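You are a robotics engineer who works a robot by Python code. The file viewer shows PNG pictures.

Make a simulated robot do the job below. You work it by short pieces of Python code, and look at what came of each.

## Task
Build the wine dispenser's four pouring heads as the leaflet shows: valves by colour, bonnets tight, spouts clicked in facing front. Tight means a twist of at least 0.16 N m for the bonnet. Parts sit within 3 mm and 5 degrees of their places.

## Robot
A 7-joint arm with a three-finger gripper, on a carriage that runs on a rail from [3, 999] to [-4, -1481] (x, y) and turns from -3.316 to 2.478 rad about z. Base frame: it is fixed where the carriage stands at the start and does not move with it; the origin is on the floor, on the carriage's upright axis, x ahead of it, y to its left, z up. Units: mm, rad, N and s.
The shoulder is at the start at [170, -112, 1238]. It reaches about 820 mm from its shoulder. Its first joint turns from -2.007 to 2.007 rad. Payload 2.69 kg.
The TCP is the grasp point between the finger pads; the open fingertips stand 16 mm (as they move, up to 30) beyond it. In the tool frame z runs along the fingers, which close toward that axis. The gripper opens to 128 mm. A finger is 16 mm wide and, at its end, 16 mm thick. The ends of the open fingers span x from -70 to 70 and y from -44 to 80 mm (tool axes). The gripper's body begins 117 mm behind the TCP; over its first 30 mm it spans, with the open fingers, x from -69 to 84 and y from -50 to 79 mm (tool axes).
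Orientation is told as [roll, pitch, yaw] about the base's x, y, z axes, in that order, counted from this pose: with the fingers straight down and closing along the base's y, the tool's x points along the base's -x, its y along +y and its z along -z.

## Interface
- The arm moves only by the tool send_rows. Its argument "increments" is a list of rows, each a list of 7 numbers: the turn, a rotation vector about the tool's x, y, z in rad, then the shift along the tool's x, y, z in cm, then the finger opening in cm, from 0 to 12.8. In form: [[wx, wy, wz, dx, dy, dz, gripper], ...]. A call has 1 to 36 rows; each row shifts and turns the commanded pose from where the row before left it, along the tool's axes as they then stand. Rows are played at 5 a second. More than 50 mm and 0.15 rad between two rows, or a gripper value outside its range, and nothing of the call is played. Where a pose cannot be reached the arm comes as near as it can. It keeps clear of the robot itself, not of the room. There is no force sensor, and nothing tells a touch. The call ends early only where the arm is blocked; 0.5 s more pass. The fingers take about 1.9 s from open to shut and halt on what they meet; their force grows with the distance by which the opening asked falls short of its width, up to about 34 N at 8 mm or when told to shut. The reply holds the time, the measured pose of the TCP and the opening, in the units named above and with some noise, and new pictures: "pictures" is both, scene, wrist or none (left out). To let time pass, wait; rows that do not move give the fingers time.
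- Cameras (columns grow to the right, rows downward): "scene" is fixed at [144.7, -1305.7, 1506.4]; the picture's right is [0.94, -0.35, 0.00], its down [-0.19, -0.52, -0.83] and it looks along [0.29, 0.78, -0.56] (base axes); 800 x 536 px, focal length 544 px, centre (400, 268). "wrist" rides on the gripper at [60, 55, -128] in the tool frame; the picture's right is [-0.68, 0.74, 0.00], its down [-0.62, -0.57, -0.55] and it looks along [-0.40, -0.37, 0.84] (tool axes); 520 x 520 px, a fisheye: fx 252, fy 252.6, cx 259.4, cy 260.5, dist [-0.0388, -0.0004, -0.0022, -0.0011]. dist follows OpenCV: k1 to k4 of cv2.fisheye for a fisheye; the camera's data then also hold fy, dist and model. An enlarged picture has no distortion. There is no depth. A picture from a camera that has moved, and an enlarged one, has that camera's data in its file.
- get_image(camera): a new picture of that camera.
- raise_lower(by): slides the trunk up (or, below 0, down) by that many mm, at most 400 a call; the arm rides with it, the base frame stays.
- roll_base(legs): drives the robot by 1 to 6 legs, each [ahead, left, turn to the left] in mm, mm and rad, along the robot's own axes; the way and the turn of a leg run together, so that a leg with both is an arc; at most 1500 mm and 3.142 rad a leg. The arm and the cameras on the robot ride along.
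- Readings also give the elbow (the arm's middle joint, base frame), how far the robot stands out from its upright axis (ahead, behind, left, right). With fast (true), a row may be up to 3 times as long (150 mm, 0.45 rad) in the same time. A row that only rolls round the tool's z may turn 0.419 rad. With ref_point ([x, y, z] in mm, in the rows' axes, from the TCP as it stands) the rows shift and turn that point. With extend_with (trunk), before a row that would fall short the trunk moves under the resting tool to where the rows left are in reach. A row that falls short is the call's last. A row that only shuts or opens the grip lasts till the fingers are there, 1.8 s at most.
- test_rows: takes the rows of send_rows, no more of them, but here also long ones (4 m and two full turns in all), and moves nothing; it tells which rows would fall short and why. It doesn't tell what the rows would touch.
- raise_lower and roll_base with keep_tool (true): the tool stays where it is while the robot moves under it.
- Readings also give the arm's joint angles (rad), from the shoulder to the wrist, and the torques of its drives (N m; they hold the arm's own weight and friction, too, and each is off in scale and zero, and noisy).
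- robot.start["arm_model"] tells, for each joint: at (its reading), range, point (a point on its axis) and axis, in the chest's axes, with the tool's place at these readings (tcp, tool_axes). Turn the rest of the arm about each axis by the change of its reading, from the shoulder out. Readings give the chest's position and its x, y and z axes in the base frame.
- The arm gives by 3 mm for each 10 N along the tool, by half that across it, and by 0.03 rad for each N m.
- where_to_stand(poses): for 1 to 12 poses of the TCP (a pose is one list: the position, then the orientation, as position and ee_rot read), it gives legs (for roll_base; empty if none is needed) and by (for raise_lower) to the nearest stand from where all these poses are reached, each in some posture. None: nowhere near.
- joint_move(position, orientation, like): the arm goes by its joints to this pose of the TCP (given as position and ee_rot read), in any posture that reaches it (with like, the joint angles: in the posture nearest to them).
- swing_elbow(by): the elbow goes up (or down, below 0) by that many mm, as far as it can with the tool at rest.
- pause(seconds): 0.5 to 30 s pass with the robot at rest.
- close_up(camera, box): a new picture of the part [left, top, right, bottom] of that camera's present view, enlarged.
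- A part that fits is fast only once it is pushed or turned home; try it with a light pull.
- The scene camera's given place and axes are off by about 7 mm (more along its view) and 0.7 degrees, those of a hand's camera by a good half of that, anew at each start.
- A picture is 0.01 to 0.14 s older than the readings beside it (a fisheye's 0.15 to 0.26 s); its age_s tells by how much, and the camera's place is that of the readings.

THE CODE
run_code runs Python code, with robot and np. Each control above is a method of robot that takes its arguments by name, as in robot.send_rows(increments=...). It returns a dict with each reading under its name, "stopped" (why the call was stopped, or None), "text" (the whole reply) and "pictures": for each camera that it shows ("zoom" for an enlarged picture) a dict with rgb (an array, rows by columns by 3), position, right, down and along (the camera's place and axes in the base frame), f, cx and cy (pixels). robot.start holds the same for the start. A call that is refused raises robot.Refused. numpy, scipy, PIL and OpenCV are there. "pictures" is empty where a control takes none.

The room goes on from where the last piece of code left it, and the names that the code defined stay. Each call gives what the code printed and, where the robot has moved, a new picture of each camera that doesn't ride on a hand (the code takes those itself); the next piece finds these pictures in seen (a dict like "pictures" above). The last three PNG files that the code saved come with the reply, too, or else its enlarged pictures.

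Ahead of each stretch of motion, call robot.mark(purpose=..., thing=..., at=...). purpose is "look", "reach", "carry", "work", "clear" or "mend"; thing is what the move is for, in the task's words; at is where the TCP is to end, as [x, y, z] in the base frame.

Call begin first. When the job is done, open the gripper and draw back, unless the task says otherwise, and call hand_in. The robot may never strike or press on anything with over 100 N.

Request:
begin()

```text
The code runs in /workdir/runs/start0.
t: 0.0
position: [39.5, -424.9, 1168.2]
ee_rot: [0.001, 0.001, -0.001]
gripper_width: 127.9
joint angles: [0.798, 1.169, 0.29, 1.751, -0.363, 1.297, -2.328]
joint torques: [0.11, -0.49, -9.68, -4.71, 0.07, -0.09, -0.1]
elbow: [122.0, -218.1, 1523.5]
trunk travel left (down, up): [-875.0, 115.0]
robot x, y, heading: [-3.1, 3.8, -0.005]
stands out: [245.0, 218.0, 1209.0, 1691.0]
chest position: [-0.7, -0.8, 1257.4]
chest axes: [[1.0, 0.0, 0.0], [0.0, 1.0, 0.0], [0.0, 0.0, 1.0]]
at 0 s; pictures: scene
```

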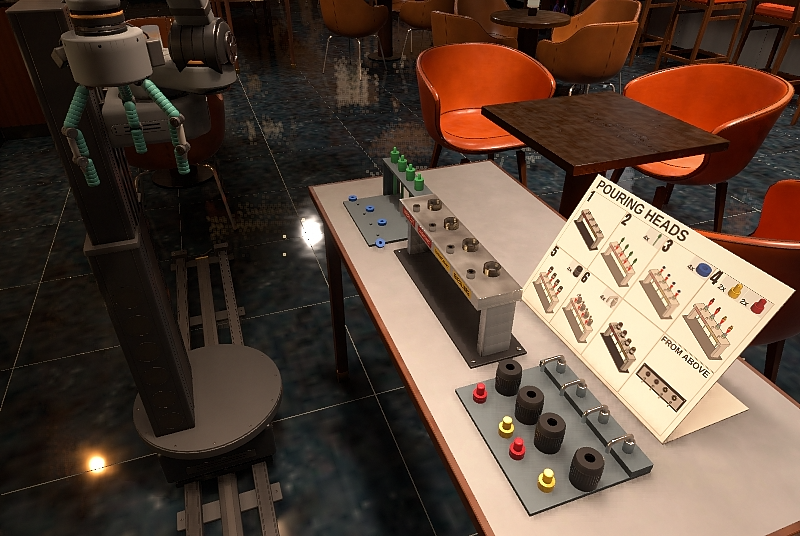

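```python
from PIL import Image
import os
print(robot.start.keys())
print(robot.start['arm_model'])
def sv(p,name):
    Image.fromarray(np.asarray(p['rgb']).astype(np.uint8)).save(name)
def cu(cam,box,name):
    r=robot.close_up(camera=cam,box=box)
    p=r['pictures']['zoom']; sv(p,name); return p
z1=cu('scene',[520,165,800,450],'a1.png')
z2=cu('scene',[570,170,700,300],'a2.png')
z3=cu('scene',[660,240,790,370],'a3.png')
print({k:v for k,v in z1.items() if k!='rgb'}, z1['rgb'].shape)
print({k:v for k,v in robot.start['pictures']['scene'].items() if k!='rgb'})
```

```text
dict_keys(['stopped', 'text', 't', 'position', 'ee_rot', 'gripper_width', 'joint angles', 'joint torques', 'elbow', 'trunk travel left (down, up)', 'robot x, y, heading', 'stands out', 'chest position', 'chest axes', 'pictures', 'arm_model'])
{'at': [0.79744, 1.1692, 0.2892, 1.75126, -0.36233, 1.29748, -2.32897], 'range': [[-1.95477, 1.95477], [-2.35619, 2.35619], [-0.31416, 2.70526], [0.03491, 2.56563], [-2.86234, 2.86234], [-2.86234, 2.86234], [-3.00197, 3.00197]], 'point': [[60.0, 0.0, -100.0], [169.7, -112.3, -20.0], [169.7, -112.3, 0.0], [125.1, -219.0, 265.3], [93.4, -295.0, 262.8], [38.9, -425.4, 191.1], [38.9, -425.4, 121.1]], 'axis': [[0.0, 0.0, -1.0], [0.0, 0.0, -1.0], [0.9227, -0.3855, 0.0], [0.9227, -0.3855, 0.0], [-0.3438, -0.8228, -0.4526], [0.6287, -0.5955, -0.5001], [0.0001, 0.0, -1.0]], 'slides': [False, False, False, False, False, False, False], 'tcp': [38.9, -425.4, -88.9], 'tool_axes': [[-1.0, 0.0001, -0.0001], [0.0001, 1.0, 0.0], [0.0001, 0.0, -1.0]]}
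{'position': array([  144.7, -1305.7,  1506.4]), 'right': array([ 0.9369, -0.3497,  0.    ]), 'down': array([-0.1948, -0.5219, -0.8305]), 'along': array([ 0.2904,  0.778 , -0.5571]), 'f': 1023.3, 'cx': 47.7, 'cy': 193.7, 'age_s': 0.053} (536, 800, 3)
{'position': array([  144.7, -1305.7,  1506.4]), 'right': array([ 0.9369, -0.3497,  0.    ]), 'down': array([-0.1948, -0.5219, -0.8305]), 'along': array([ 0.2904,  0.778 , -0.5571]), 'f': 544.1, 'cx': 400.0, 'cy': 268.0, 'age_s': 0.053}
at 0 s; pictures: a1.png, a2.png, a3.png
```

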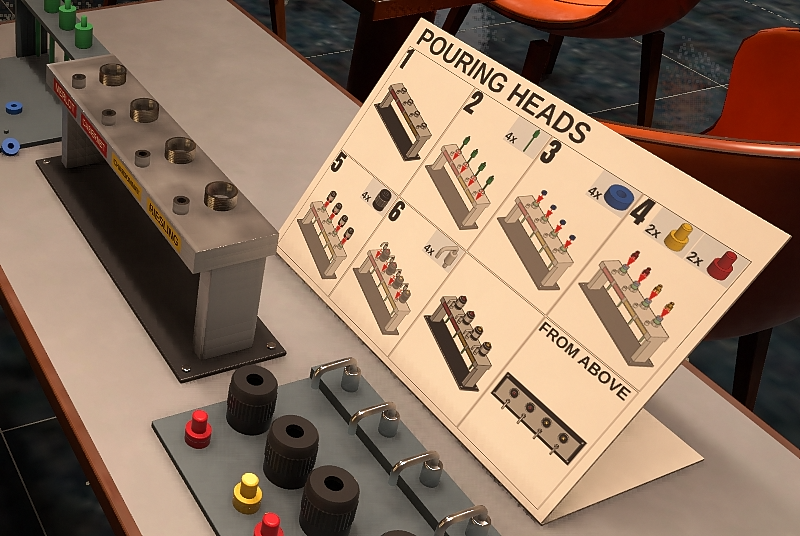

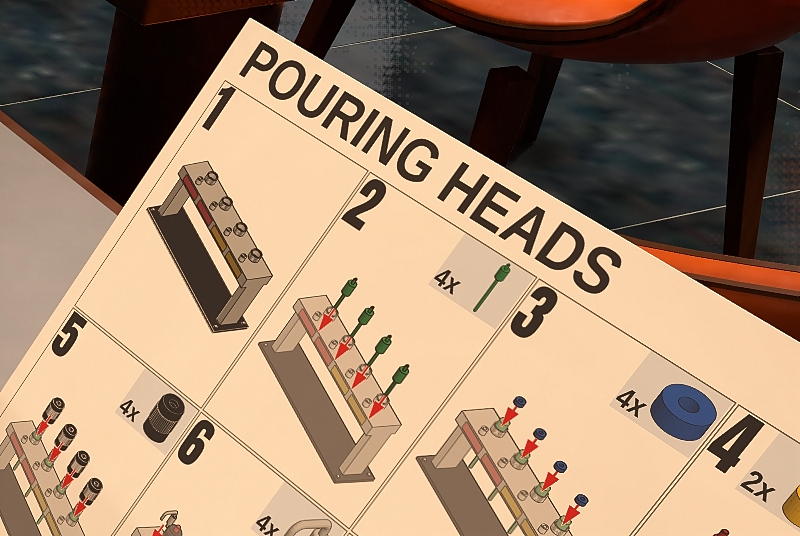

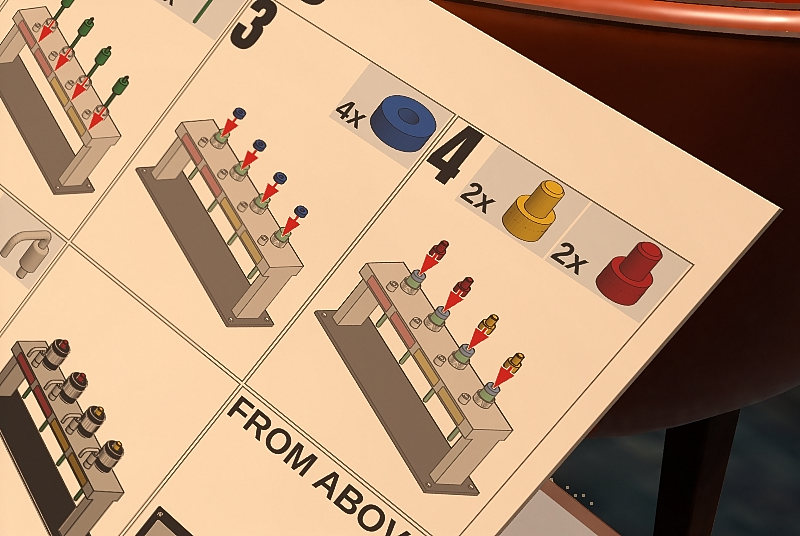

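```python
z1=cu('scene',[520,235,650,365],'a1.png')
z2=cu('scene',[590,300,720,430],'a2.png')
z3=cu('scene',[550,270,630,350],'a3.png')
```

```text
at 0 s; pictures: a1.png, a2.png, a3.png
```

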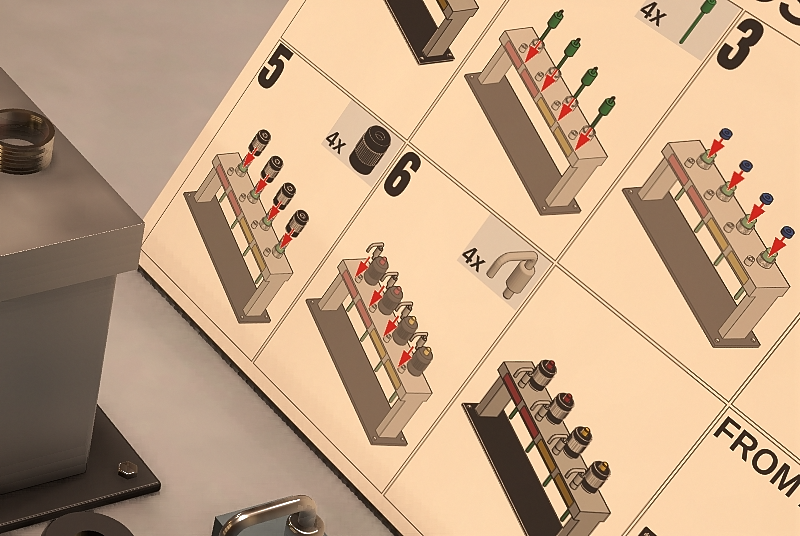

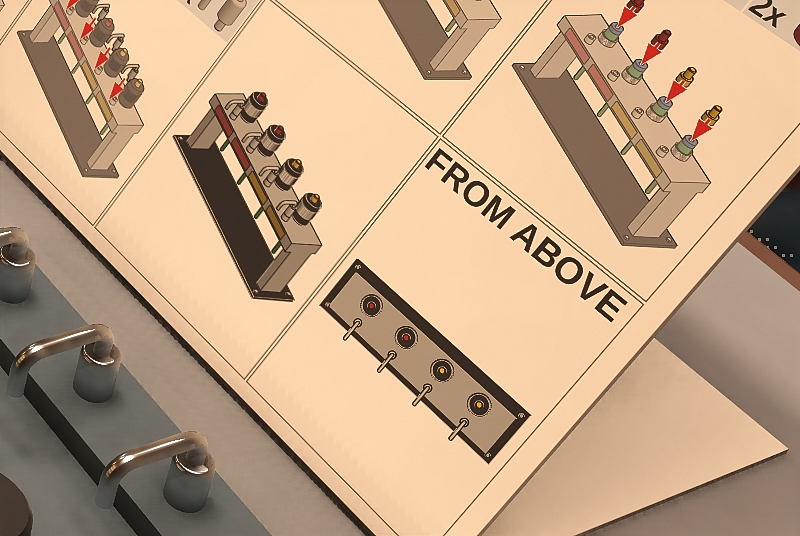

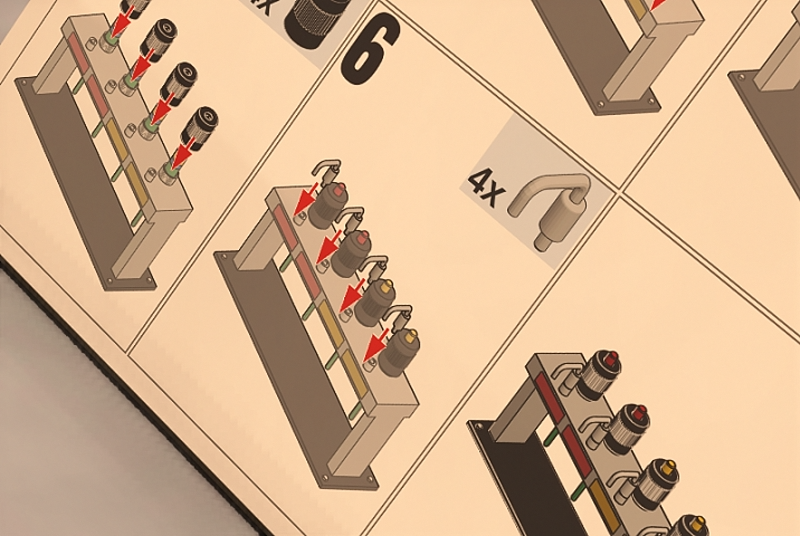

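```python
z1=cu('scene',[335,140,465,260],'b1.png')
z2=cu('scene',[390,185,540,375],'b2.png')
z3=cu('scene',[450,345,660,520],'b3.png')
```

```text
at 0 s; pictures: b1.png, b2.png, b3.png
```

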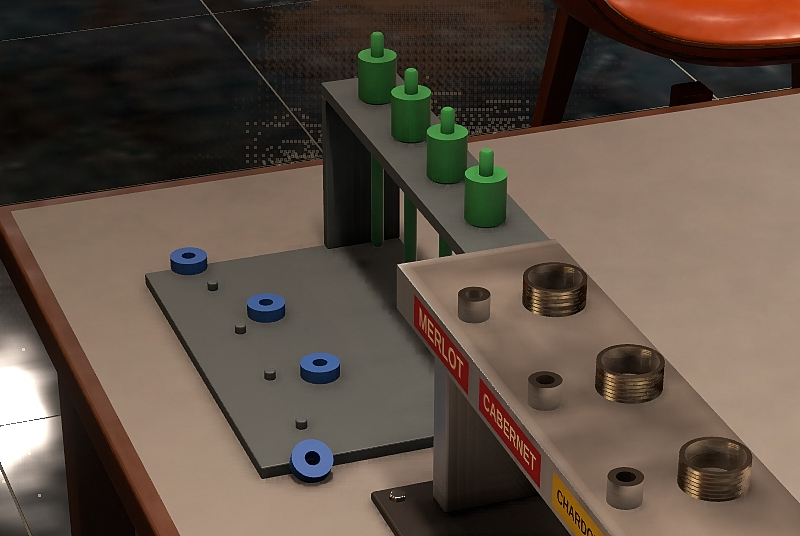

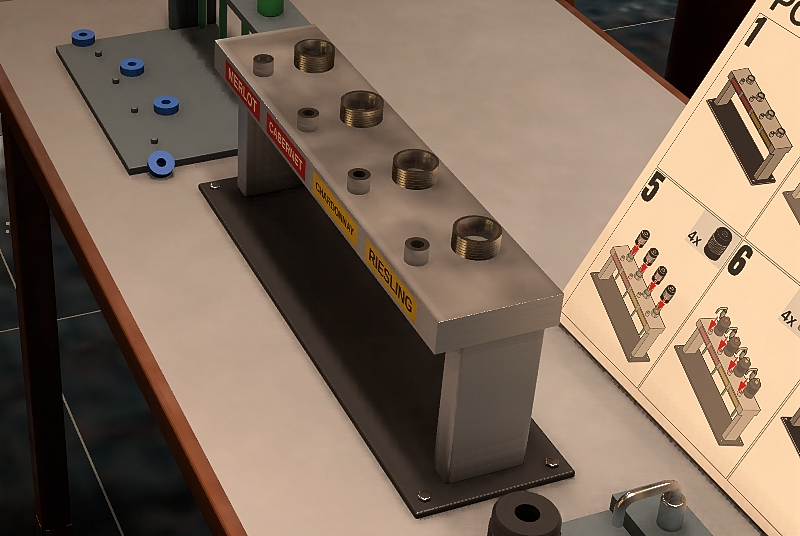

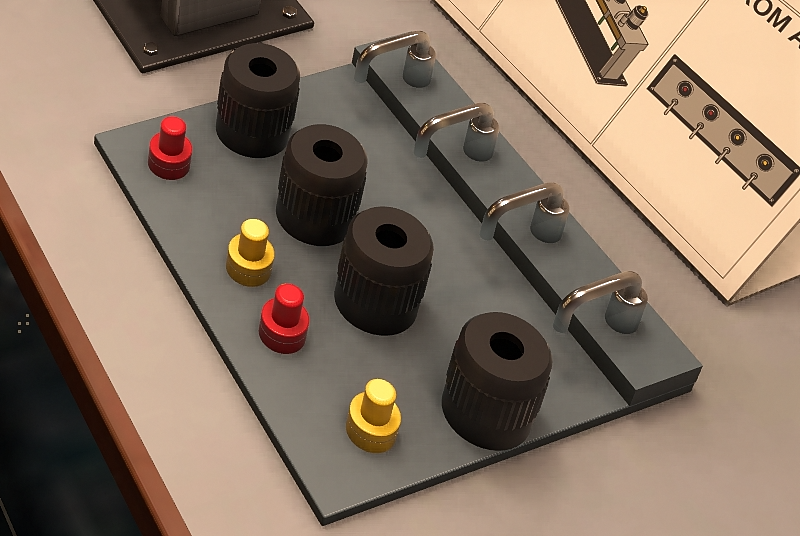

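```python
z1=cu('scene',[340,190,410,255],'b1.png')
r=robot.get_image(camera='wrist'); w=r['pictures']['wrist']; sv(w,'b2.png')
print({k:v for k,v in w.items() if k!='rgb'})
z3=cu('scene',[40,20,240,200],'b3.png')
print(r['text'])
```

```text
{'position': array([ -20.4, -371.1, 1297.6]), 'right': array([0.677, 0.736, 0.   ]), 'down': array([ 0.6149, -0.5657,  0.5494]), 'along': array([ 0.4044, -0.3719, -0.8356]), 'f': 252.0, 'cx': 259.4, 'cy': 260.5, 'fy': 252.6, 'dist': array([-0.0388, -0.0004, -0.0022, -0.0011]), 'model': 'fisheye', 'age_s': 0.222}
taken
at 0 s; pictures: b1.png, b2.png, b3.png
```

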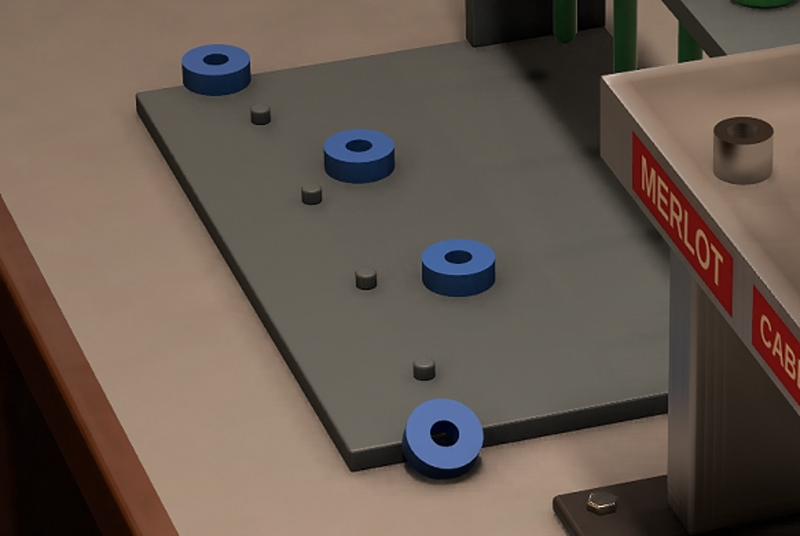

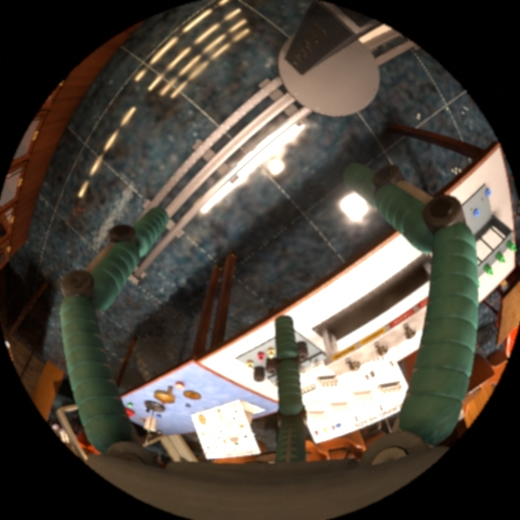

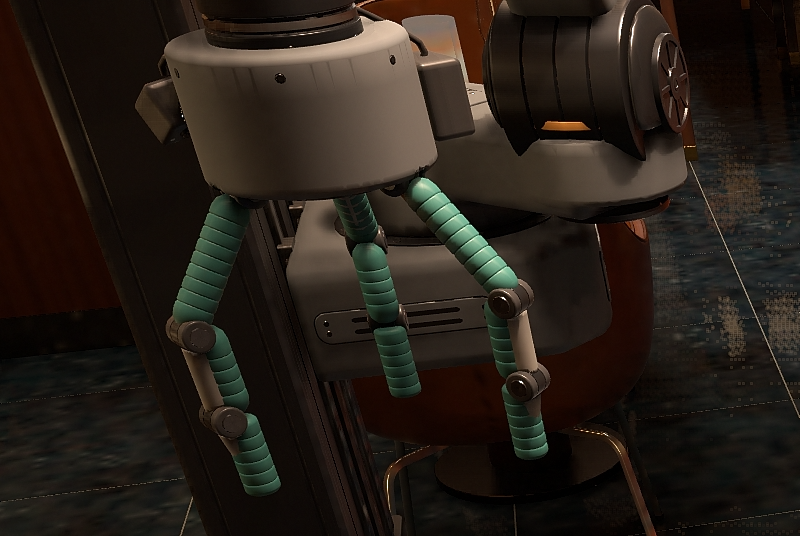

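```python
import cv2, pickle
from scipy.spatial.transform import Rotation as Ro
from scipy.optimize import least_squares
np.set_printoptions(precision=2,suppress=True,linewidth=160)
def Rc(p): return np.array([p['right'],p['down'],p['along']],float).T
def ray(p,u,v):
    x=(u-p['cx'])/p['f']; y=(v-p['cy'])/p.get('fy',p['f'])
    if p.get('model')=='fisheye':
        td=np.hypot(x,y); th=td; k=p['dist']
        for _ in range(20):
            th=th-(th*(1+k[0]*th**2+k[1]*th**4+k[2]*th**6+k[3]*th**8)-td)/(1+3*k[0]*th**2+5*k[1]*th**4+7*k[2]*th**6+9*k[3]*th**8)
        d=np.array([x/td*np.sin(th),y/td*np.sin(th),np.cos(th)])
    else: d=np.array([x,y,1.])
    d=Rc(p)@d; return d/np.linalg.norm(d)
def proj(p,X):
    X=np.atleast_2d(X); c=(X-p['position'])@Rc(p)
    if p.get('model')=='fisheye':
        r=np.hypot(c[:,0],c[:,1]); th=np.arctan2(r,c[:,2]); k=p['dist']
        td=th*(1+k[0]*th**2+k[1]*th**4+k[2]*th**6+k[3]*th**8)
        x=c[:,0]/r*td; y=c[:,1]/r*td
    else: x=c[:,0]/c[:,2]; y=c[:,1]/c[:,2]
    return np.stack([x*p['f']+p['cx'],y*p.get('fy',p['f'])+p['cy']],1)
def onz(p,u,v,z):
    d=ray(p,u,v); return p['position']+d*(z-p['position'][2])/d[2]
def tri(obs):
    A=np.zeros((3,3));b=np.zeros(3)
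    for p,u,v in obs:
        d=ray(p,u,v); M=np.eye(3)-np.outer(d,d); A+=M; b+=M@p['position']
    X=np.linalg.solve(A,b)
    e=[np.linalg.norm(np.cross(X-p['position'],ray(p,u,v))) for p,u,v in obs]
    return X,np.array(e)
w1=cu('wrist',[445,160,520,290],'c1.png')
w2=cu('wrist',[300,270,430,400],'c2.png')
w3=cu('wrist',[225,320,335,410],'c3.png')
for w_ in (w1,w2,w3): print({k:v for k,v in w_.items() if k!='rgb'},w_['rgb'].shape)
```

```text
{'position': array([ -20.4, -371.1, 1297.6]), 'right': array([0.68, 0.74, 0.  ]), 'down': array([ 0.61, -0.57,  0.55]), 'along': array([ 0.4 , -0.37, -0.84]), 'f': 219.9, 'cx': 48.3, 'cy': 471.4, 'age_s': 0.222} (520, 520, 3)
{'position': array([ -20.4, -371.1, 1297.6]), 'right': array([0.68, 0.74, 0.  ]), 'down': array([ 0.61, -0.57,  0.55]), 'along': array([ 0.4 , -0.37, -0.84]), 'f': 632.5, 'cx': -103.3, 'cy': -6.3, 'age_s': 0.222} (520, 520, 3)
{'position': array([ -20.4, -371.1, 1297.6]), 'right': array([0.68, 0.74, 0.  ]), 'down': array([ 0.61, -0.57,  0.55]), 'along': array([ 0.4 , -0.37, -0.84]), 'f': 997.1, 'cx': 158.6, 'cy': -217.0, 'age_s': 0.222} (520, 520, 3)
at 0 s; pictures: c1.png, c2.png, c3.png
```

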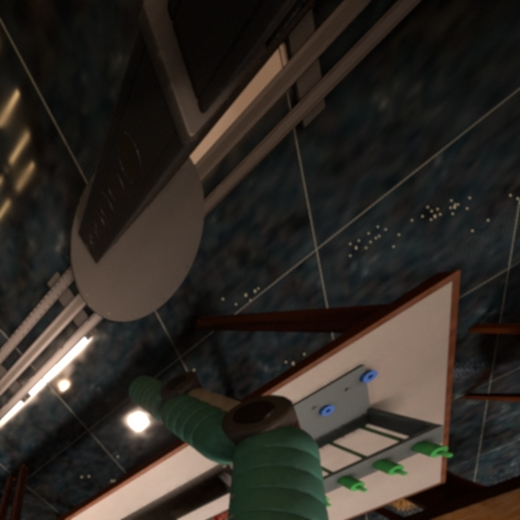

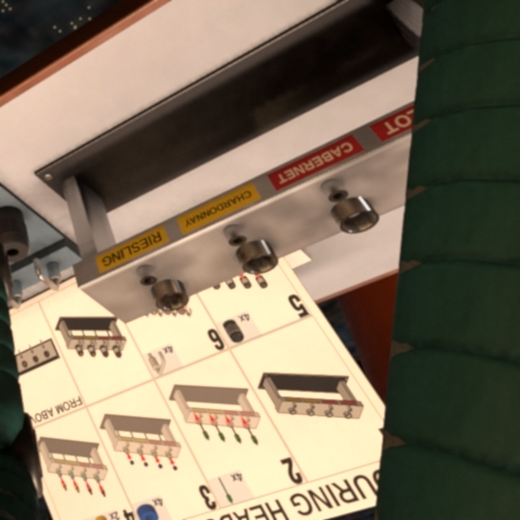

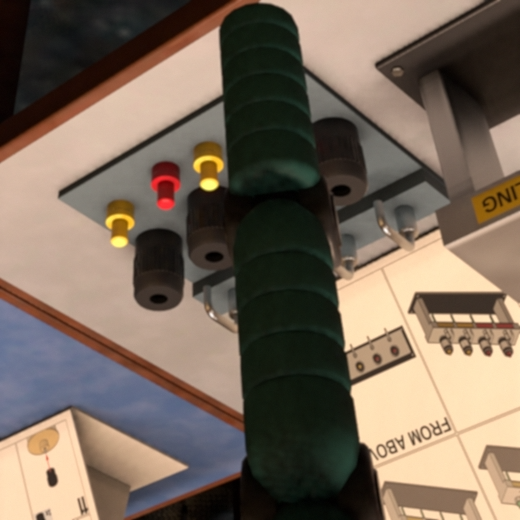

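```python
sA=robot.close_up(camera='scene',box=[335,140,465,260])['pictures']['zoom']
sB=robot.close_up(camera='scene',box=[390,185,540,375])['pictures']['zoom']
sC=robot.close_up(camera='scene',box=[450,345,660,520])['pictures']['zoom']
pts={
'neck4':[(sB,477,228),(w2,172,299)],
'neck3':[(sB,416,161),(w2,260,261)],
'neck2':[(sB,362,101),(w2,358,220)],
'basecorner':[(sB,416,516),(w2,36,174)],
'bolt':[(sB,424,495),(w2,47,177)],
'traycorner':[(sC,322,519),(w3,60,195)],
'bon4':[(sC,507,345),(w3,159,298)],
'bon3':[(sC,391,236),(w3,214,257)],
'bon1':[(sC,263,67),(w3,341,190)],
'val4':[(sC,380,388),(w3,119,242)],
'val3':[(sC,290,292),(w3,165,204)],
'val2':[(sC,255,227),(w3,209,185)],
'seal1':[(sA,188,255),(w1,370,377)],
'seal2':[(sA,266,302),(w1,327,411)],
'tube1':[(sA,377,34),(w1,451,455)],
'tube2':[(sA,411,70),(w1,406,472)],
'tube3':[(sA,447,109),(w1,366,488)],
'tablecorner':[(sA,0,207),(w1,459,271)],
}
for k,o in pts.items():
    print(k,*tri(o))
sv(sA,'x.png'); os.remove('x.png')
```

```text
neck4 [ 601.63 -573.35  942.56] [1.13 1.13]
neck3 [ 602.49 -481.94  942.18] [1.34 1.34]
neck2 [ 602.34 -391.53  943.52] [1.64 1.64]
basecorner [ 531.39 -653.26  781.04] [1.89 1.89]
bolt [ 540.69 -643.7   786.73] [0.32 0.32]
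traycorner [ 478.86 -947.33  779.89] [3. 3.]
bon4 [ 583.46 -927.91  833.92] [1.95 1.95]
bon3 [ 567.86 -853.27  835.24] [1.83 1.83]
bon1 [ 567.21 -724.75  835.53] [0.88 0.88]
val4 [ 522.95 -917.12  816.06] [1.8 1.8]
val3 [ 510.83 -853.86  816.39] [1.12 1.12]
val2 [ 515.15 -811.25  816.91] [1.29 1.29]
seal1 [511.95  74.51 796.91] [2.83 2.83]
seal2 [539.45  -4.65 796.31] [2.93 2.93]
tube1 [633.23  45.36 941.6 ] [2.27 2.27]
tube2 [633.16 -13.72 939.53] [3.28 3.28]
tube3 [632.55 -74.36 938.56] [3.5 3.5]
tablecorner [419.53 228.59 775.35] [5.53 5.53]
at 0 s; pictures: 017_zoom.png, 018_zoom.png, 019_zoom.png
```

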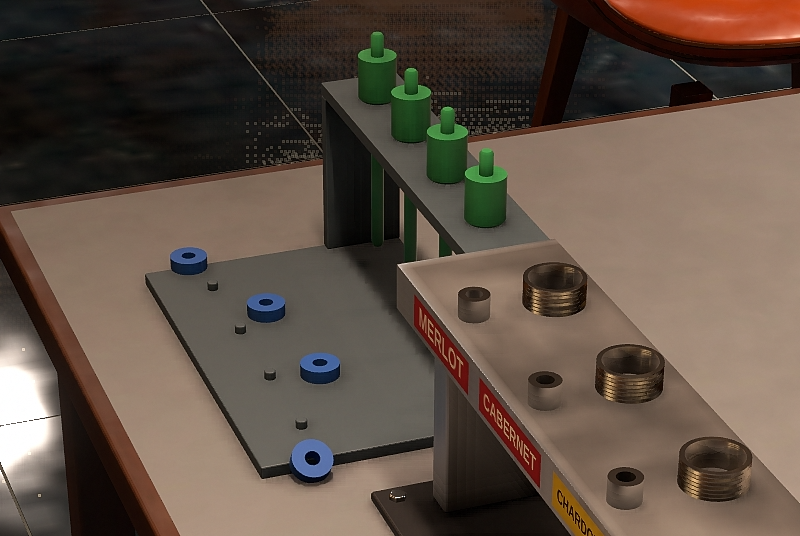

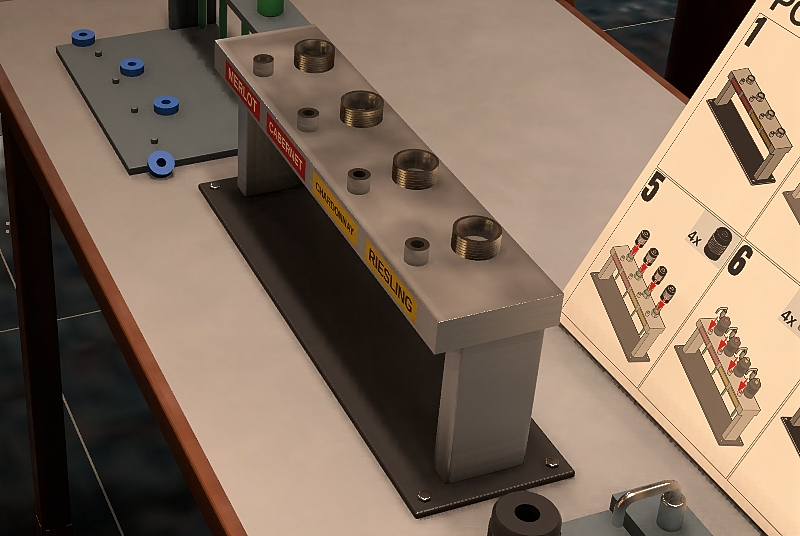

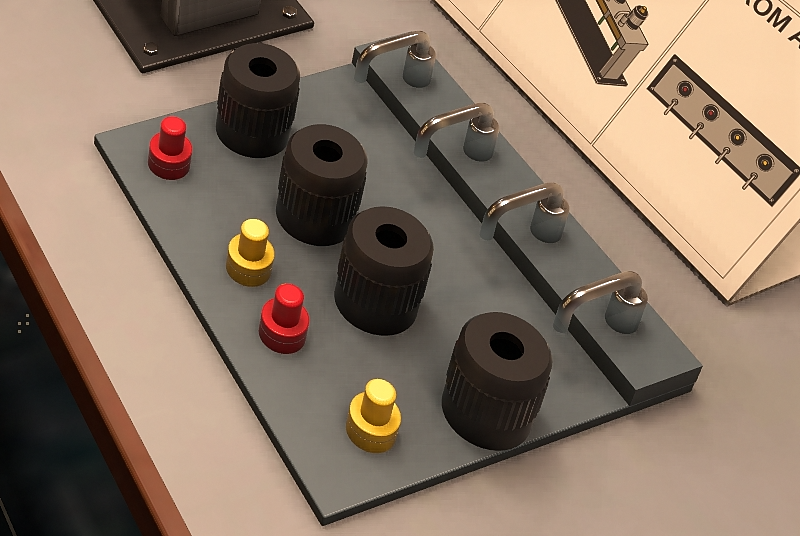

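```python
sN=cu('scene',[455,250,515,290],'d1.png')
sT=cu('scene',[385,140,445,200],'d2.png')
sS=cu('scene',[590,420,650,460],'d3.png')
for w_ in (sN,sT,sS): print({k:v for k,v in w_.items() if k in('f','cx','cy')})
```

```text
{'f': 7254.9, 'cx': -733.3, 'cy': 241.3}
{'f': 4860.8, 'cx': 266.0, 'cy': 1143.5}
{'f': 7254.9, 'cx': -2533.3, 'cy': -2025.3}
at 0 s; pictures: d1.png, d2.png, d3.png
```

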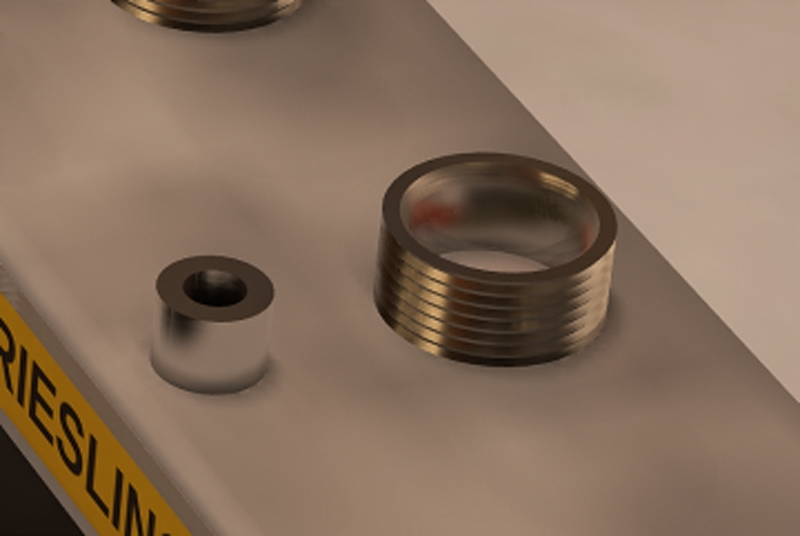

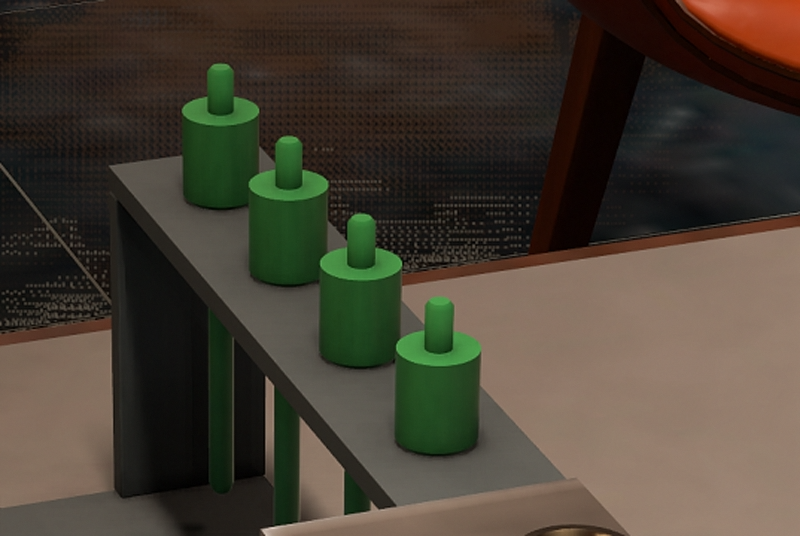

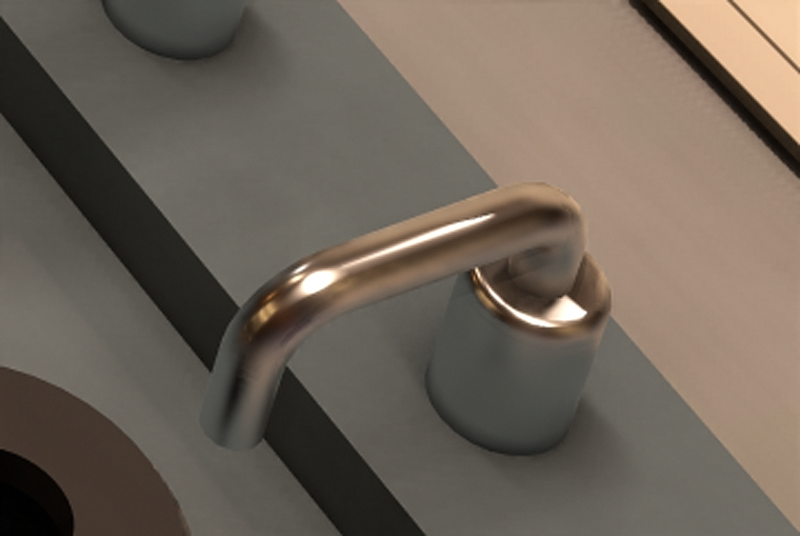

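```python
sV=cu('scene',[525,440,615,500],'e1.png')
sL=cu('scene',[600,205,665,275],'e2.png')
sL2=cu('scene',[680,275,780,350],'e3.png')
for w_ in (sV,): print({k:v for k,v in w_.items() if k in('f','cx','cy')})
```

```text
{'f': 4836.6, 'cx': -1111.1, 'cy': -1527.6}
at 0 s; pictures: e1.png, e2.png, e3.png
```

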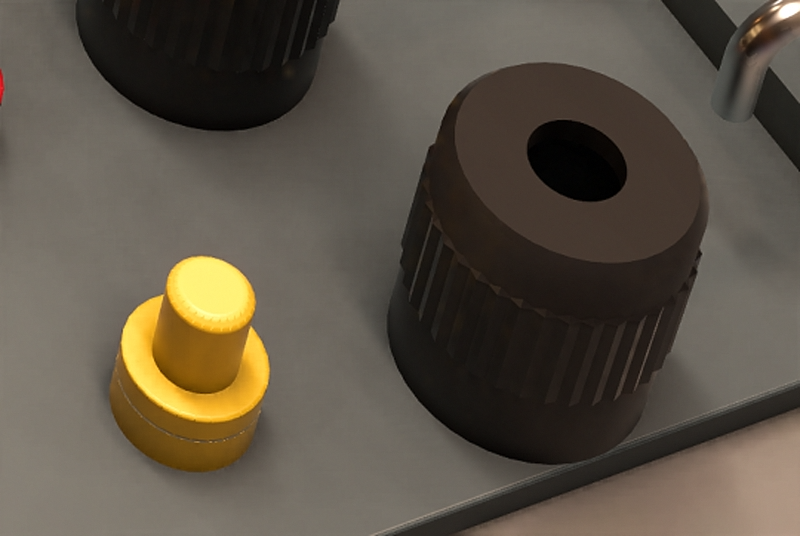

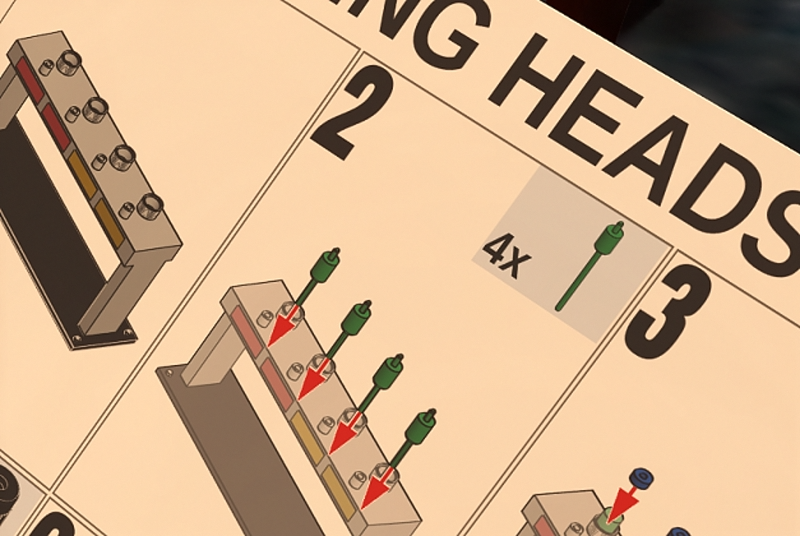

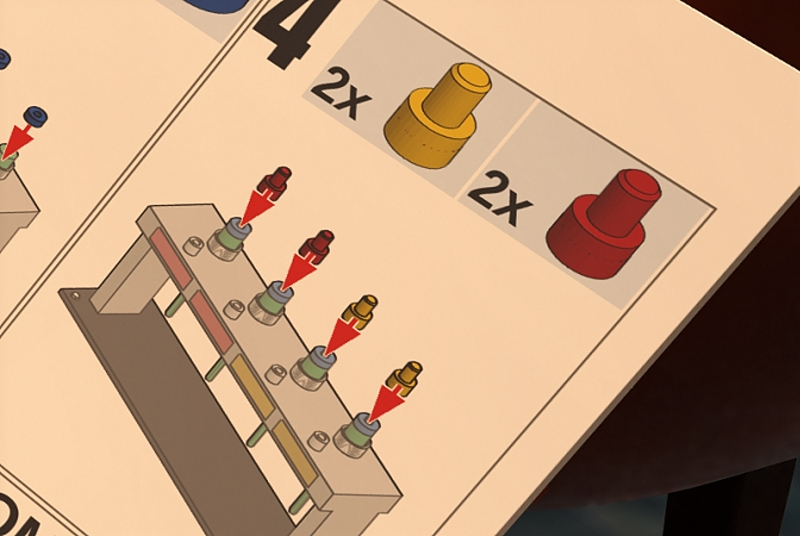

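```python
def circ(c,r,n=72,R=None):
    a=np.linspace(0,2*np.pi,n,endpoint=False); P=np.stack([r*np.cos(a),r*np.sin(a),0*a],1)
    if R is not None: P=P@R.T
    return P+np.array(c,float)
def width(p,a,b,z):
    return np.linalg.norm(onz(p,*a,z)-onz(p,*b,z))
def zat(p,u,v,xy):
    d=ray(p,u,v); t=((np.array(xy)-p['position'][:2])@d[:2])/(d[:2]@d[:2]); return (p['position']+t*d)[2]
n4=onz(sN,499,217,942); print('neck',n4,width(sN,(382,212),(616,222),942),width(sN,(400,212),(598,222),942))
zb=zat(sN,492,300,n4[:2]); print('neck base',zb)
for z in (938,940,942):
    s4=onz(sN,214,288,z); print('sock',s4,width(sN,(155,286),(274,291),z),width(sN,(183,286),(246,290),z), zat(sN,209,359,s4[:2]))
t4=onz(sT,439,300,940); print('tube',t4,[zat(sT,438,v,t4[:2]) for v in (347,436)],width(sT,(396,347),(481,347),925),width(sT,(425,320),(453,320),933))
t1=onz(sT,220,67,940); print(t1,[zat(sT,220,v,t1[:2]) for v in (110,193,490)],width(sT,(208,400),(233,400),820))
v4=onz(sV,211,290,816); print('valve',v4,width(sV,(168,282),(255,298),816),[zat(sV,u,v,v4[:2]) for u,v in ((196,356),(185,410))],width(sV,(121,342),(270,372),797))
b4=onz(sV,577,161,834); print('bon',b4,width(sV,(528,149),(627,173),834),width(sV,(456,130),(700,195),834),width(sV,(402,250),(680,345),812),zat(sV,517,358,b4[:2]))
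print('spout',onz(sS,519,392,796),width(sS,(427,375),(590,420),798))
sc=robot.start['pictures']['scene']
print('leaflet',onz(sc,522,297,777),onz(sc,664,443,777),onz(sc,748,409,777))
poses=[[633,45,930,0,0,0],[633,45,1090,0,0,0],[602,-573,1090,0,0,0],[602,-573,960,0,0,0],[512,75,815,0,0,0],[530,-170,810,0,0,0]]
r=robot.where_to_stand(poses=poses); print(r['text'])
for i in range(4):
    r=robot.get_image(camera='wrist'); print(r.keys(),r['pictures']['wrist']['position'],r['pictures']['wrist']['along'].round(4).tolist())
```

```text
neck [ 603.08 -572.25  942.  ] 32.58322798118859 27.548703080921623
neck base 927.942202219528
sock [ 560.54 -569.    938.  ] 16.48746650683054 8.724957702014601 925.9779108774816
sock [ 559.07 -571.6   940.  ] 16.4294529019507 8.69425763972759 928.020212387413
sock [ 557.61 -574.19  942.  ] 16.37143929707101 8.663557577440478 930.0625138973446
tube [ 635.07 -131.54  940.  ] [np.float64(925.6122743378075), np.float64(897.9116539714398)] 24.14941389226946 7.9325585396903255
[637.49  55.6  940.  ] [np.float64(925.8497853248851), np.float64(898.1167648579019), np.float64(794.1062515389777)] 8.208955261172731
valve [ 520.64 -919.45  816.  ] 13.93344039651195 [np.float64(798.4360494216604), np.float64(783.8583979132427)] 24.216609907356414
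bon [ 580.81 -929.64  834.  ] 15.609518575144577 38.50246196717745 44.54889327821266 781.2994859357573
spout [ 672.65 -916.36  796.  ] 18.01831616415112
leaflet [ 739.14 -490.9   777.  ] [ 748.54 -915.91  777.  ] [ 937.22 -909.9   777.  ]
legs: None
by: None
dict_keys(['stopped', 'text', 'taken', 'pictures']) [ -20.4 -371.1 1297.6] [0.4044, -0.3719, -0.8356]
dict_keys(['stopped', 'text', 'taken', 'pictures']) [ -20.4 -371.1 1297.6] [0.4044, -0.3719, -0.8356]
dict_keys(['stopped', 'text', 'taken', 'pictures']) [ -20.4 -371.1 1297.6] [0.4044, -0.3719, -0.8356]
dict_keys(['stopped', 'text', 'taken', 'pictures']) [ -20.4 -371.1 1297.6] [0.4044, -0.3719, -0.8356]
at 0 s; pictures: scene
```

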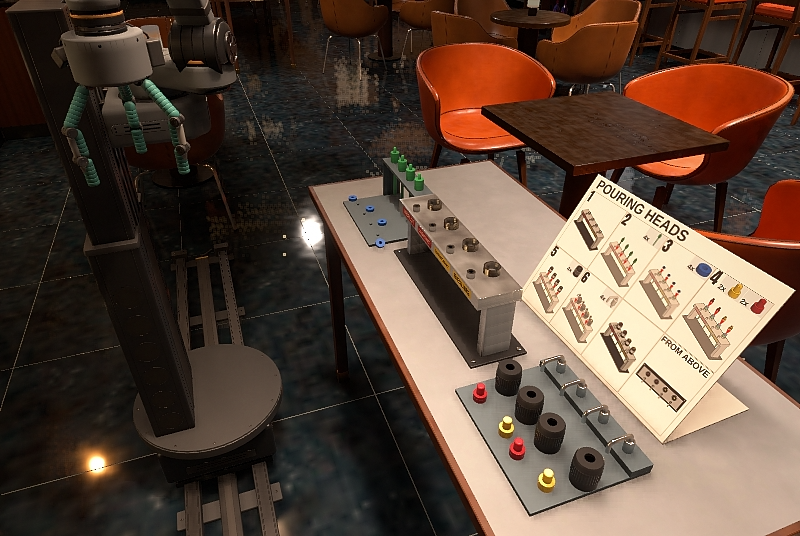

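```python
AM=robot.start['arm_model']
R0=np.diag([-1.,1,-1])
def rpy2R(r): return Ro.from_euler('xyz',r).as_matrix()@R0
def R2rpy(R): return Ro.from_matrix(R@R0).as_euler('xyz')
q_at=np.array(AM['at']); PT=np.array(AM['point']); AX=np.array(AM['axis']); AX/=np.linalg.norm(AX,axis=1)[:,None]; RG=np.array(AM['range'])
def fk(q,full=False):
    R=np.eye(3); t=np.zeros(3); pts=[]
    for i in range(7):
        Ri=Ro.from_rotvec(AX[i]*(q[i]-q_at[i])).as_matrix()
        pts.append(R@PT[i]+t)
        t=t+R@(PT[i]-Ri@PT[i]); R=R@Ri
    p=R@np.array(AM['tcp'])+t; Rt=R@np.array(AM['tool_axes']).T
    return (p,Rt,np.array(pts)) if full else (p,Rt)
def ik(p,R,chest,q0,n=1):
    best=None
    for k in range(n):
        qq=np.clip(q0 if k==0 else q0+np.random.randn(7)*0.6,RG[:,0]+.011,RG[:,1]-.011)
        def f(q):
            pp,RR=fk(q); return np.r_[pp+chest-p,300*Ro.from_matrix(RR@R.T).as_rotvec(),0.05*(q-q0)]
        s=least_squares(f,qq,bounds=(RG[:,0]+.01,RG[:,1]-.01),max_nfev=100)
        e=np.linalg.norm(s.fun[:6])
        if best is None or e<best[0]: best=(e,s.x)
        if e<0.1: break
    return best
print(fk(q_at,True))
for ps in ([[633,45,930,0,0,0],[633,45,1060,0,0,0],[602,-301,1090,0,0,0]],
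           [[633,-134,930,0,0,0],[633,-134,1060,0,0,0],[602,-573,1090,0,0,0]],
           [[633,45,930,0,0,0],[633,45,1060,0,0,0],[602,-573,1090,0,0,0],[602,-573,960,0,0,0]],
           [[512,75,815,0,0,0],[602,-573,1020,0,0,0]],
           [[512,75,815,0,0,0],[602,-301,1020,0,0,0]],
           [[602,-301,1020,0,0,0],[583,-928,840,0,0,0]],
           [[602,-301,1020,0,0,0],[672,-916,840,0,0,0]]):
    print(robot.where_to_stand(poses=ps)['text'].replace('\n',' '))
q0=np.array([0,0,0.8,1.2,0,1.2,0])
for P_ in ([633,45,930],[633,45,1060],[602,-573,1090],[602,-573,960],[512,75,815],[530,-170,810],[602,-301,950]):
    for ch in ([0,-260,1257.4],[0,-260,1200]):
        e,q=ik(np.array(P_),R0,np.array(ch),q0,3); print(P_,ch,round(e,1),q)
```

```text
(array([  38.9, -425.4,  -88.9]), array([[-1.,  0.,  0.],
       [ 0.,  1.,  0.],
       [-0.,  0., -1.]]), array([[  60. ,    0. , -100. ],
       [ 169.7, -112.3,  -20. ],
       [ 169.7, -112.3,    0. ],
       [ 125.1, -219. ,  265.3],
       [  93.4, -295. ,  262.8],
       [  38.9, -425.4,  191.1],
       [  38.9, -425.4,  121.1]]))
legs: [[0.0, 0.0, 0.524]] by: 100.0
legs: [[-0.6, -227.4, 0.0], [0.0, 0.0, 0.262]] by: 100.0
legs: None by: None
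legs: [[-0.6, -227.4, 0.0], [0.0, 0.0, 0.262]] by: 0.0
legs: [[-0.2, -77.5, 0.0], [0.0, 0.0, 0.262]] by: 0.0
legs: [[-1.5, -602.4, 0.0], [0.0, 0.0, 0.524]] by: 0.0
legs: None by: None
[633, 45, 930] [0, -260, 1257.4] 0.0 [-0.38 -0.15  1.24  0.95 -0.3   1.12  0.22]
[633, 45, 930] [0, -260, 1200] 0.0 [-0.37 -0.15  1.12  0.97 -0.34  1.24  0.18]
[633, 45, 1060] [0, -260, 1257.4] 0.0 [-0.39 -0.14  1.    0.89 -0.43  1.48  0.1 ]
[633, 45, 1060] [0, -260, 1200] 0.0 [-0.41 -0.1   0.97  0.72 -0.54  1.75 -0.03]
[602, -573, 1090] [0, -260, 1257.4] 0.0 [ 0.47  0.07  0.85  1.09 -0.41  1.43 -0.95]
[602, -573, 1090] [0, -260, 1200] 0.0 [ 0.49  0.04  0.82  0.91 -0.52  1.7  -1.05]
[602, -573, 960] [0, -260, 1257.4] 0.0 [ 0.44  0.11  1.07  1.2  -0.27  1.01 -0.82]
[602, -573, 960] [0, -260, 1200] 0.0 [ 0.45  0.09  0.95  1.19 -0.32  1.17 -0.87]
[512, 75, 815] [0, -260, 1257.4] 0.0 [-0.41 -0.32  1.32  1.42 -0.12  0.47  0.61]
[512, 75, 815] [0, -260, 1200] 0.0 [-0.4  -0.33  1.14  1.53 -0.14  0.54  0.59]
[530, -170, 810] [0, -260, 1257.4] 0.0 [-0.12 -0.11  1.22  1.9  -0.    0.03  0.22]
[530, -170, 810] [0, -260, 1200] 0.0 [-0.09 -0.15  1.03  2.01 -0.03  0.12  0.21]
[602, -301, 950] [0, -260, 1257.4] 0.0 [ 0.08 -0.01  0.87  1.76 -0.15  0.59 -0.22]
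[602, -301, 950] [0, -260, 1200] 0.0 [ 0.09 -0.02  0.72  1.76 -0.2   0.77 -0.27]
at 0 s; pictures: scene
```

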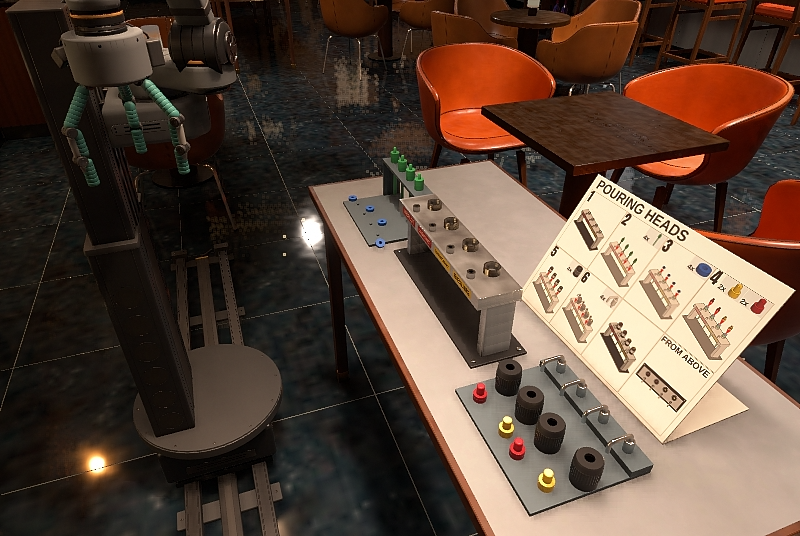

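```python
from scipy.spatial.transform import Slerp
S={'p':np.array([38.9,-425.4,1168.5]),'R':R0.copy(),'g':128.}
LOG=[]
def Rz(a): return Ro.from_euler('z',a).as_matrix()
def Ryaw(deg): return Rz(np.radians(deg))@R0
def torows(poses,st=None):
    st=st or S; p,R=st['p'],st['R']; rows=[]
    for (p2,R2,g) in poses:
        w=Ro.from_matrix(R.T@R2).as_rotvec(); d=R.T@(np.array(p2)-p)/10
        rows.append([float(x) for x in (*w,*d,min(12.8,max(0,g/10)))]); p,R=np.array(p2,float),R2
    return rows
off=np.array([0,260,0])
wp=[[300,-425-260,1150],[540,-500,1120],[633,-134,1030],[633,-134,930],[633,-134,1070],[602,-573,1090],[602,-573,960],[602,-573,1030],[633,45,1030],[633,45,930],[633,45,1070],[602,-301,1090],[602,-301,960],[602,-301,1030],[512,75,900],[512,75,815],[512,75,900],[530,-170,900],[530,-170,810],[530,-170,1000],[602,-573,1020]]
r=robot.test_rows(increments=torows([(np.array(w_)+off,R0,128) for w_ in wp[:12]])); print(r['text'])
r=robot.test_rows(increments=torows([(np.array(w_)+off,R0,128) for w_ in wp[:2]+wp[11:]])); print(r['text']); print(r.keys())
```

```text
every row is in reach
every row is in reach
dict_keys(['stopped', 'text', 'every row is in reach', 'pictures'])
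at 0 s; pictures: scene
```

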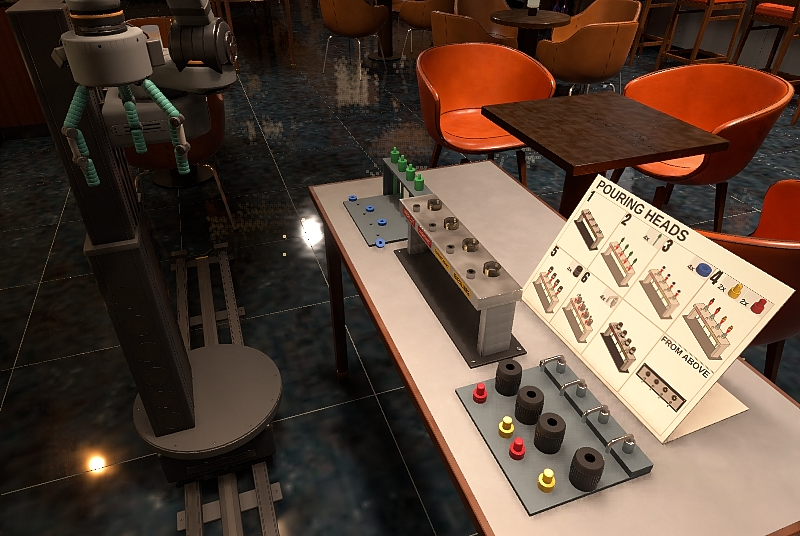

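```python
def show(r):
    print('t',r['t'],'pos',r['position'],'rot',r['ee_rot'],'g',r['gripper_width'],'stop',r['stopped'])
    print('  q',r['joint angles'],'tq',r['joint torques'],'chest',r['chest position'])
robot.mark(purpose='reach',thing='green tube',at=[633,-134,1000])
r=robot.roll_base(legs=[[0,-260,0]]); print(r['text'])
```

```text
t: 2.3
position: [37.8, -685.6, 1167.8]
ee_rot: [0.001, 0.001, -0.001]
gripper_width: 127.9
joint angles: [0.798, 1.169, 0.29, 1.751, -0.361, 1.297, -2.328]
joint torques: [0.23, -0.71, -9.58, -5.01, -0.01, 0.0, -0.07]
elbow: [124.0, -477.4, 1523.2]
trunk travel left (down, up): [-875.0, 115.0]
robot x, y, heading: [-2.0, -259.0, -0.003]
stands out: [245.0, 218.0, 1469.0, 1431.0]
chest position: [-0.8, -261.3, 1257.7]
chest axes: [[1.0, 0.0, 0.0], [0.0, 1.0, 0.0005], [0.0, -0.0005, 1.0]]
at 2 s; pictures: scene
```

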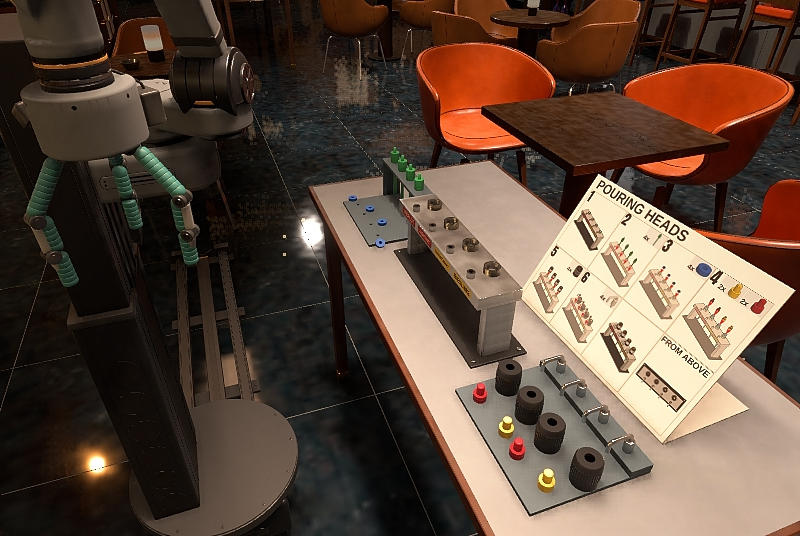

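```python
PICS={}
def snap(name,r=None):
    d={'wrist':robot.get_image(camera='wrist')['pictures']['wrist'],'cmd':(S['p'].copy(),S['R'].copy(),S['g'])}
    rr=r or LOG[-1]['r']
    d['p']=np.array(rr['position']); d['R']=rpy2R(rr['ee_rot']); d['g']=rr['gripper_width']; d['q']=np.array(rr['joint angles']); d['chest']=np.array(rr['chest position'])
    PICS[name]=d; return d
def zoom(name,key,cam,box,save=None):
    p=robot.close_up(camera=cam,box=[float(b) for b in box])['pictures']['zoom']; PICS.setdefault(name,{})[key]=p
    if save: sv(p,save)
    return p
def plan(wps,blend=40,acc=16):
    # wps: (pos,R,g,vmax[mm/row])
    P=[S['p']]+[np.array(w[0],float) for w in wps]
    Rs=[S['R']]; G=[S['g']]; V=[]
    for w in wps:
        Rs.append(w[1] if len(w)>1 and w[1] is not None else Rs[-1]); G.append(w[2] if len(w)>2 and w[2] is not None else G[-1]); V.append(w[3] if len(w)>3 else 44)
    n=len(wps); L=[np.linalg.norm(P[i+1]-P[i]) for i in range(n)]
    bl=blend if np.ndim(blend) else [blend]*(n-1)
    us=np.linspace(0,n,400*n+1); X=np.zeros((len(us),3)); seg=np.minimum(us.astype(int),n-1); fr=us-seg
    X=np.array(P)[seg]*(1-fr[:,None])+np.array(P)[seg+1]*fr[:,None]
    for i in range(1,n):
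        if L[i-1]<1e-6 or L[i]<1e-6: continue
        a=min(bl[i-1],L[i-1]*0.5)/L[i-1]; b=min(bl[i-1],L[i]*0.5)/L[i]
        if a<=0: continue
        A=P[i]+(P[i-1]-P[i])*a; B=P[i]+(P[i+1]-P[i])*b
        m=(us>=i-a)&(us<=i+b); t=np.where(us[m]<i,0.5*(us[m]-i+a)/a,0.5+0.5*(us[m]-i)/b)[:,None]
        X[m]=(1-t)**2*A+2*t*(1-t)*P[i]+t**2*B
    sl=Slerp(np.arange(n+1),Ro.from_matrix(np.array(Rs))); RR=sl(us)
    rv=(RR[:-1].inv()*RR[1:]).as_rotvec()
    dth=np.linalg.norm(rv,axis=1)
    ds=np.maximum(np.maximum(np.linalg.norm(np.diff(X,axis=0),axis=1),dth*320),1e-6)
    v=np.array(V,float)[seg]; v[0]=v[-1]=0
    for i in range(1,len(v)): v[i]=min(v[i],np.sqrt(v[i-1]**2+2*acc*ds[i-1]))
    for i in range(len(v)-2,-1,-1): v[i]=min(v[i],np.sqrt(v[i+1]**2+2*acc*ds[i]))
    T=np.r_[0,np.cumsum(ds/np.maximum((v[:-1]+v[1:])/2,1e-6))]
    N=max(1,int(np.ceil(T[-1]))); u=np.interp(np.linspace(0,T[-1],N+1)[1:],T,us); u=np.clip(u,0,n)
    return [(np.array([np.interp(x,us,X[:,k]) for k in range(3)]),sl(x).as_matrix(),float(np.interp(x,np.arange(n+1),G))) for x in u]
def play(poses,verbose=True,**kw):
    for i in range(0,len(poses),36):
        ch=poses[i:i+36]
        r=robot.send_rows(increments=torows(ch),**kw)
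        S['p'],S['R'],S['g']=ch[-1][0].copy(),ch[-1][1].copy(),ch[-1][2]
        LOG.append({'r':r,'cmd':(S['p'].copy(),S['R'].copy(),S['g'])})
        if r['stopped']:
            print('STOPPED',r['text']); raise RuntimeError('stopped')
    if verbose:
        e=np.array(r['position'])-S['p']; er=Ro.from_matrix(rpy2R(r['ee_rot'])@S['R'].T).as_rotvec()
        print('t %.1f cmd'%r['t'],S['p'],'err',e,'rot err(mrad)',(er*1000).round(0),'g',r['gripper_width'],'tq',r['joint torques'])
    return r
def go(wps,blend=40,acc=16,**kw): return play(plan(wps,blend,acc),**kw)
def grip(g,n=1): return play([(S['p'].copy(),S['R'].copy(),g)]*n)
S['p']=np.array([38.3,-686.0,1168.3])
snap('w1',r)
zoom('w1','hand','scene',[0,70,240,300],'a1.png')
zoom('w1','tipL','scene',[30,225,110,295])
zoom('w1','tipR','scene',[150,205,230,275])
zoom('w1','tipM','scene',[95,175,175,245])
robot.mark(purpose='reach',thing='green tube',at=[633,-134,940])
r=go([([330,-640,1140],None,90),([560,-480,1080],None,48)],blend=150)
show(r); d=snap('w2'); sv(d['wrist'],'a2.png')
```

```text
t 6.3 cmd [ 560. -480. 1080.] err [-0.1  0.9 -0.1] rot err(mrad) [ 1.  2. -3.] g 47.5 tq [0.08, -0.47, -13.18, -4.38, 0.12, -0.09, -0.07]
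t 6.3 pos [559.9, -479.1, 1079.9] rot [0.001, 0.002, -0.003] g 47.5 stop None
  q [-0.045, 0.628, 0.651, 1.532, -0.305, 1.124, -0.883] tq [0.08, -0.47, -13.18, -4.38, 0.12, -0.09, -0.07] chest [-0.8, -261.0, 1257.7]
at 6 s; pictures: scene, a1.png, a2.png
```

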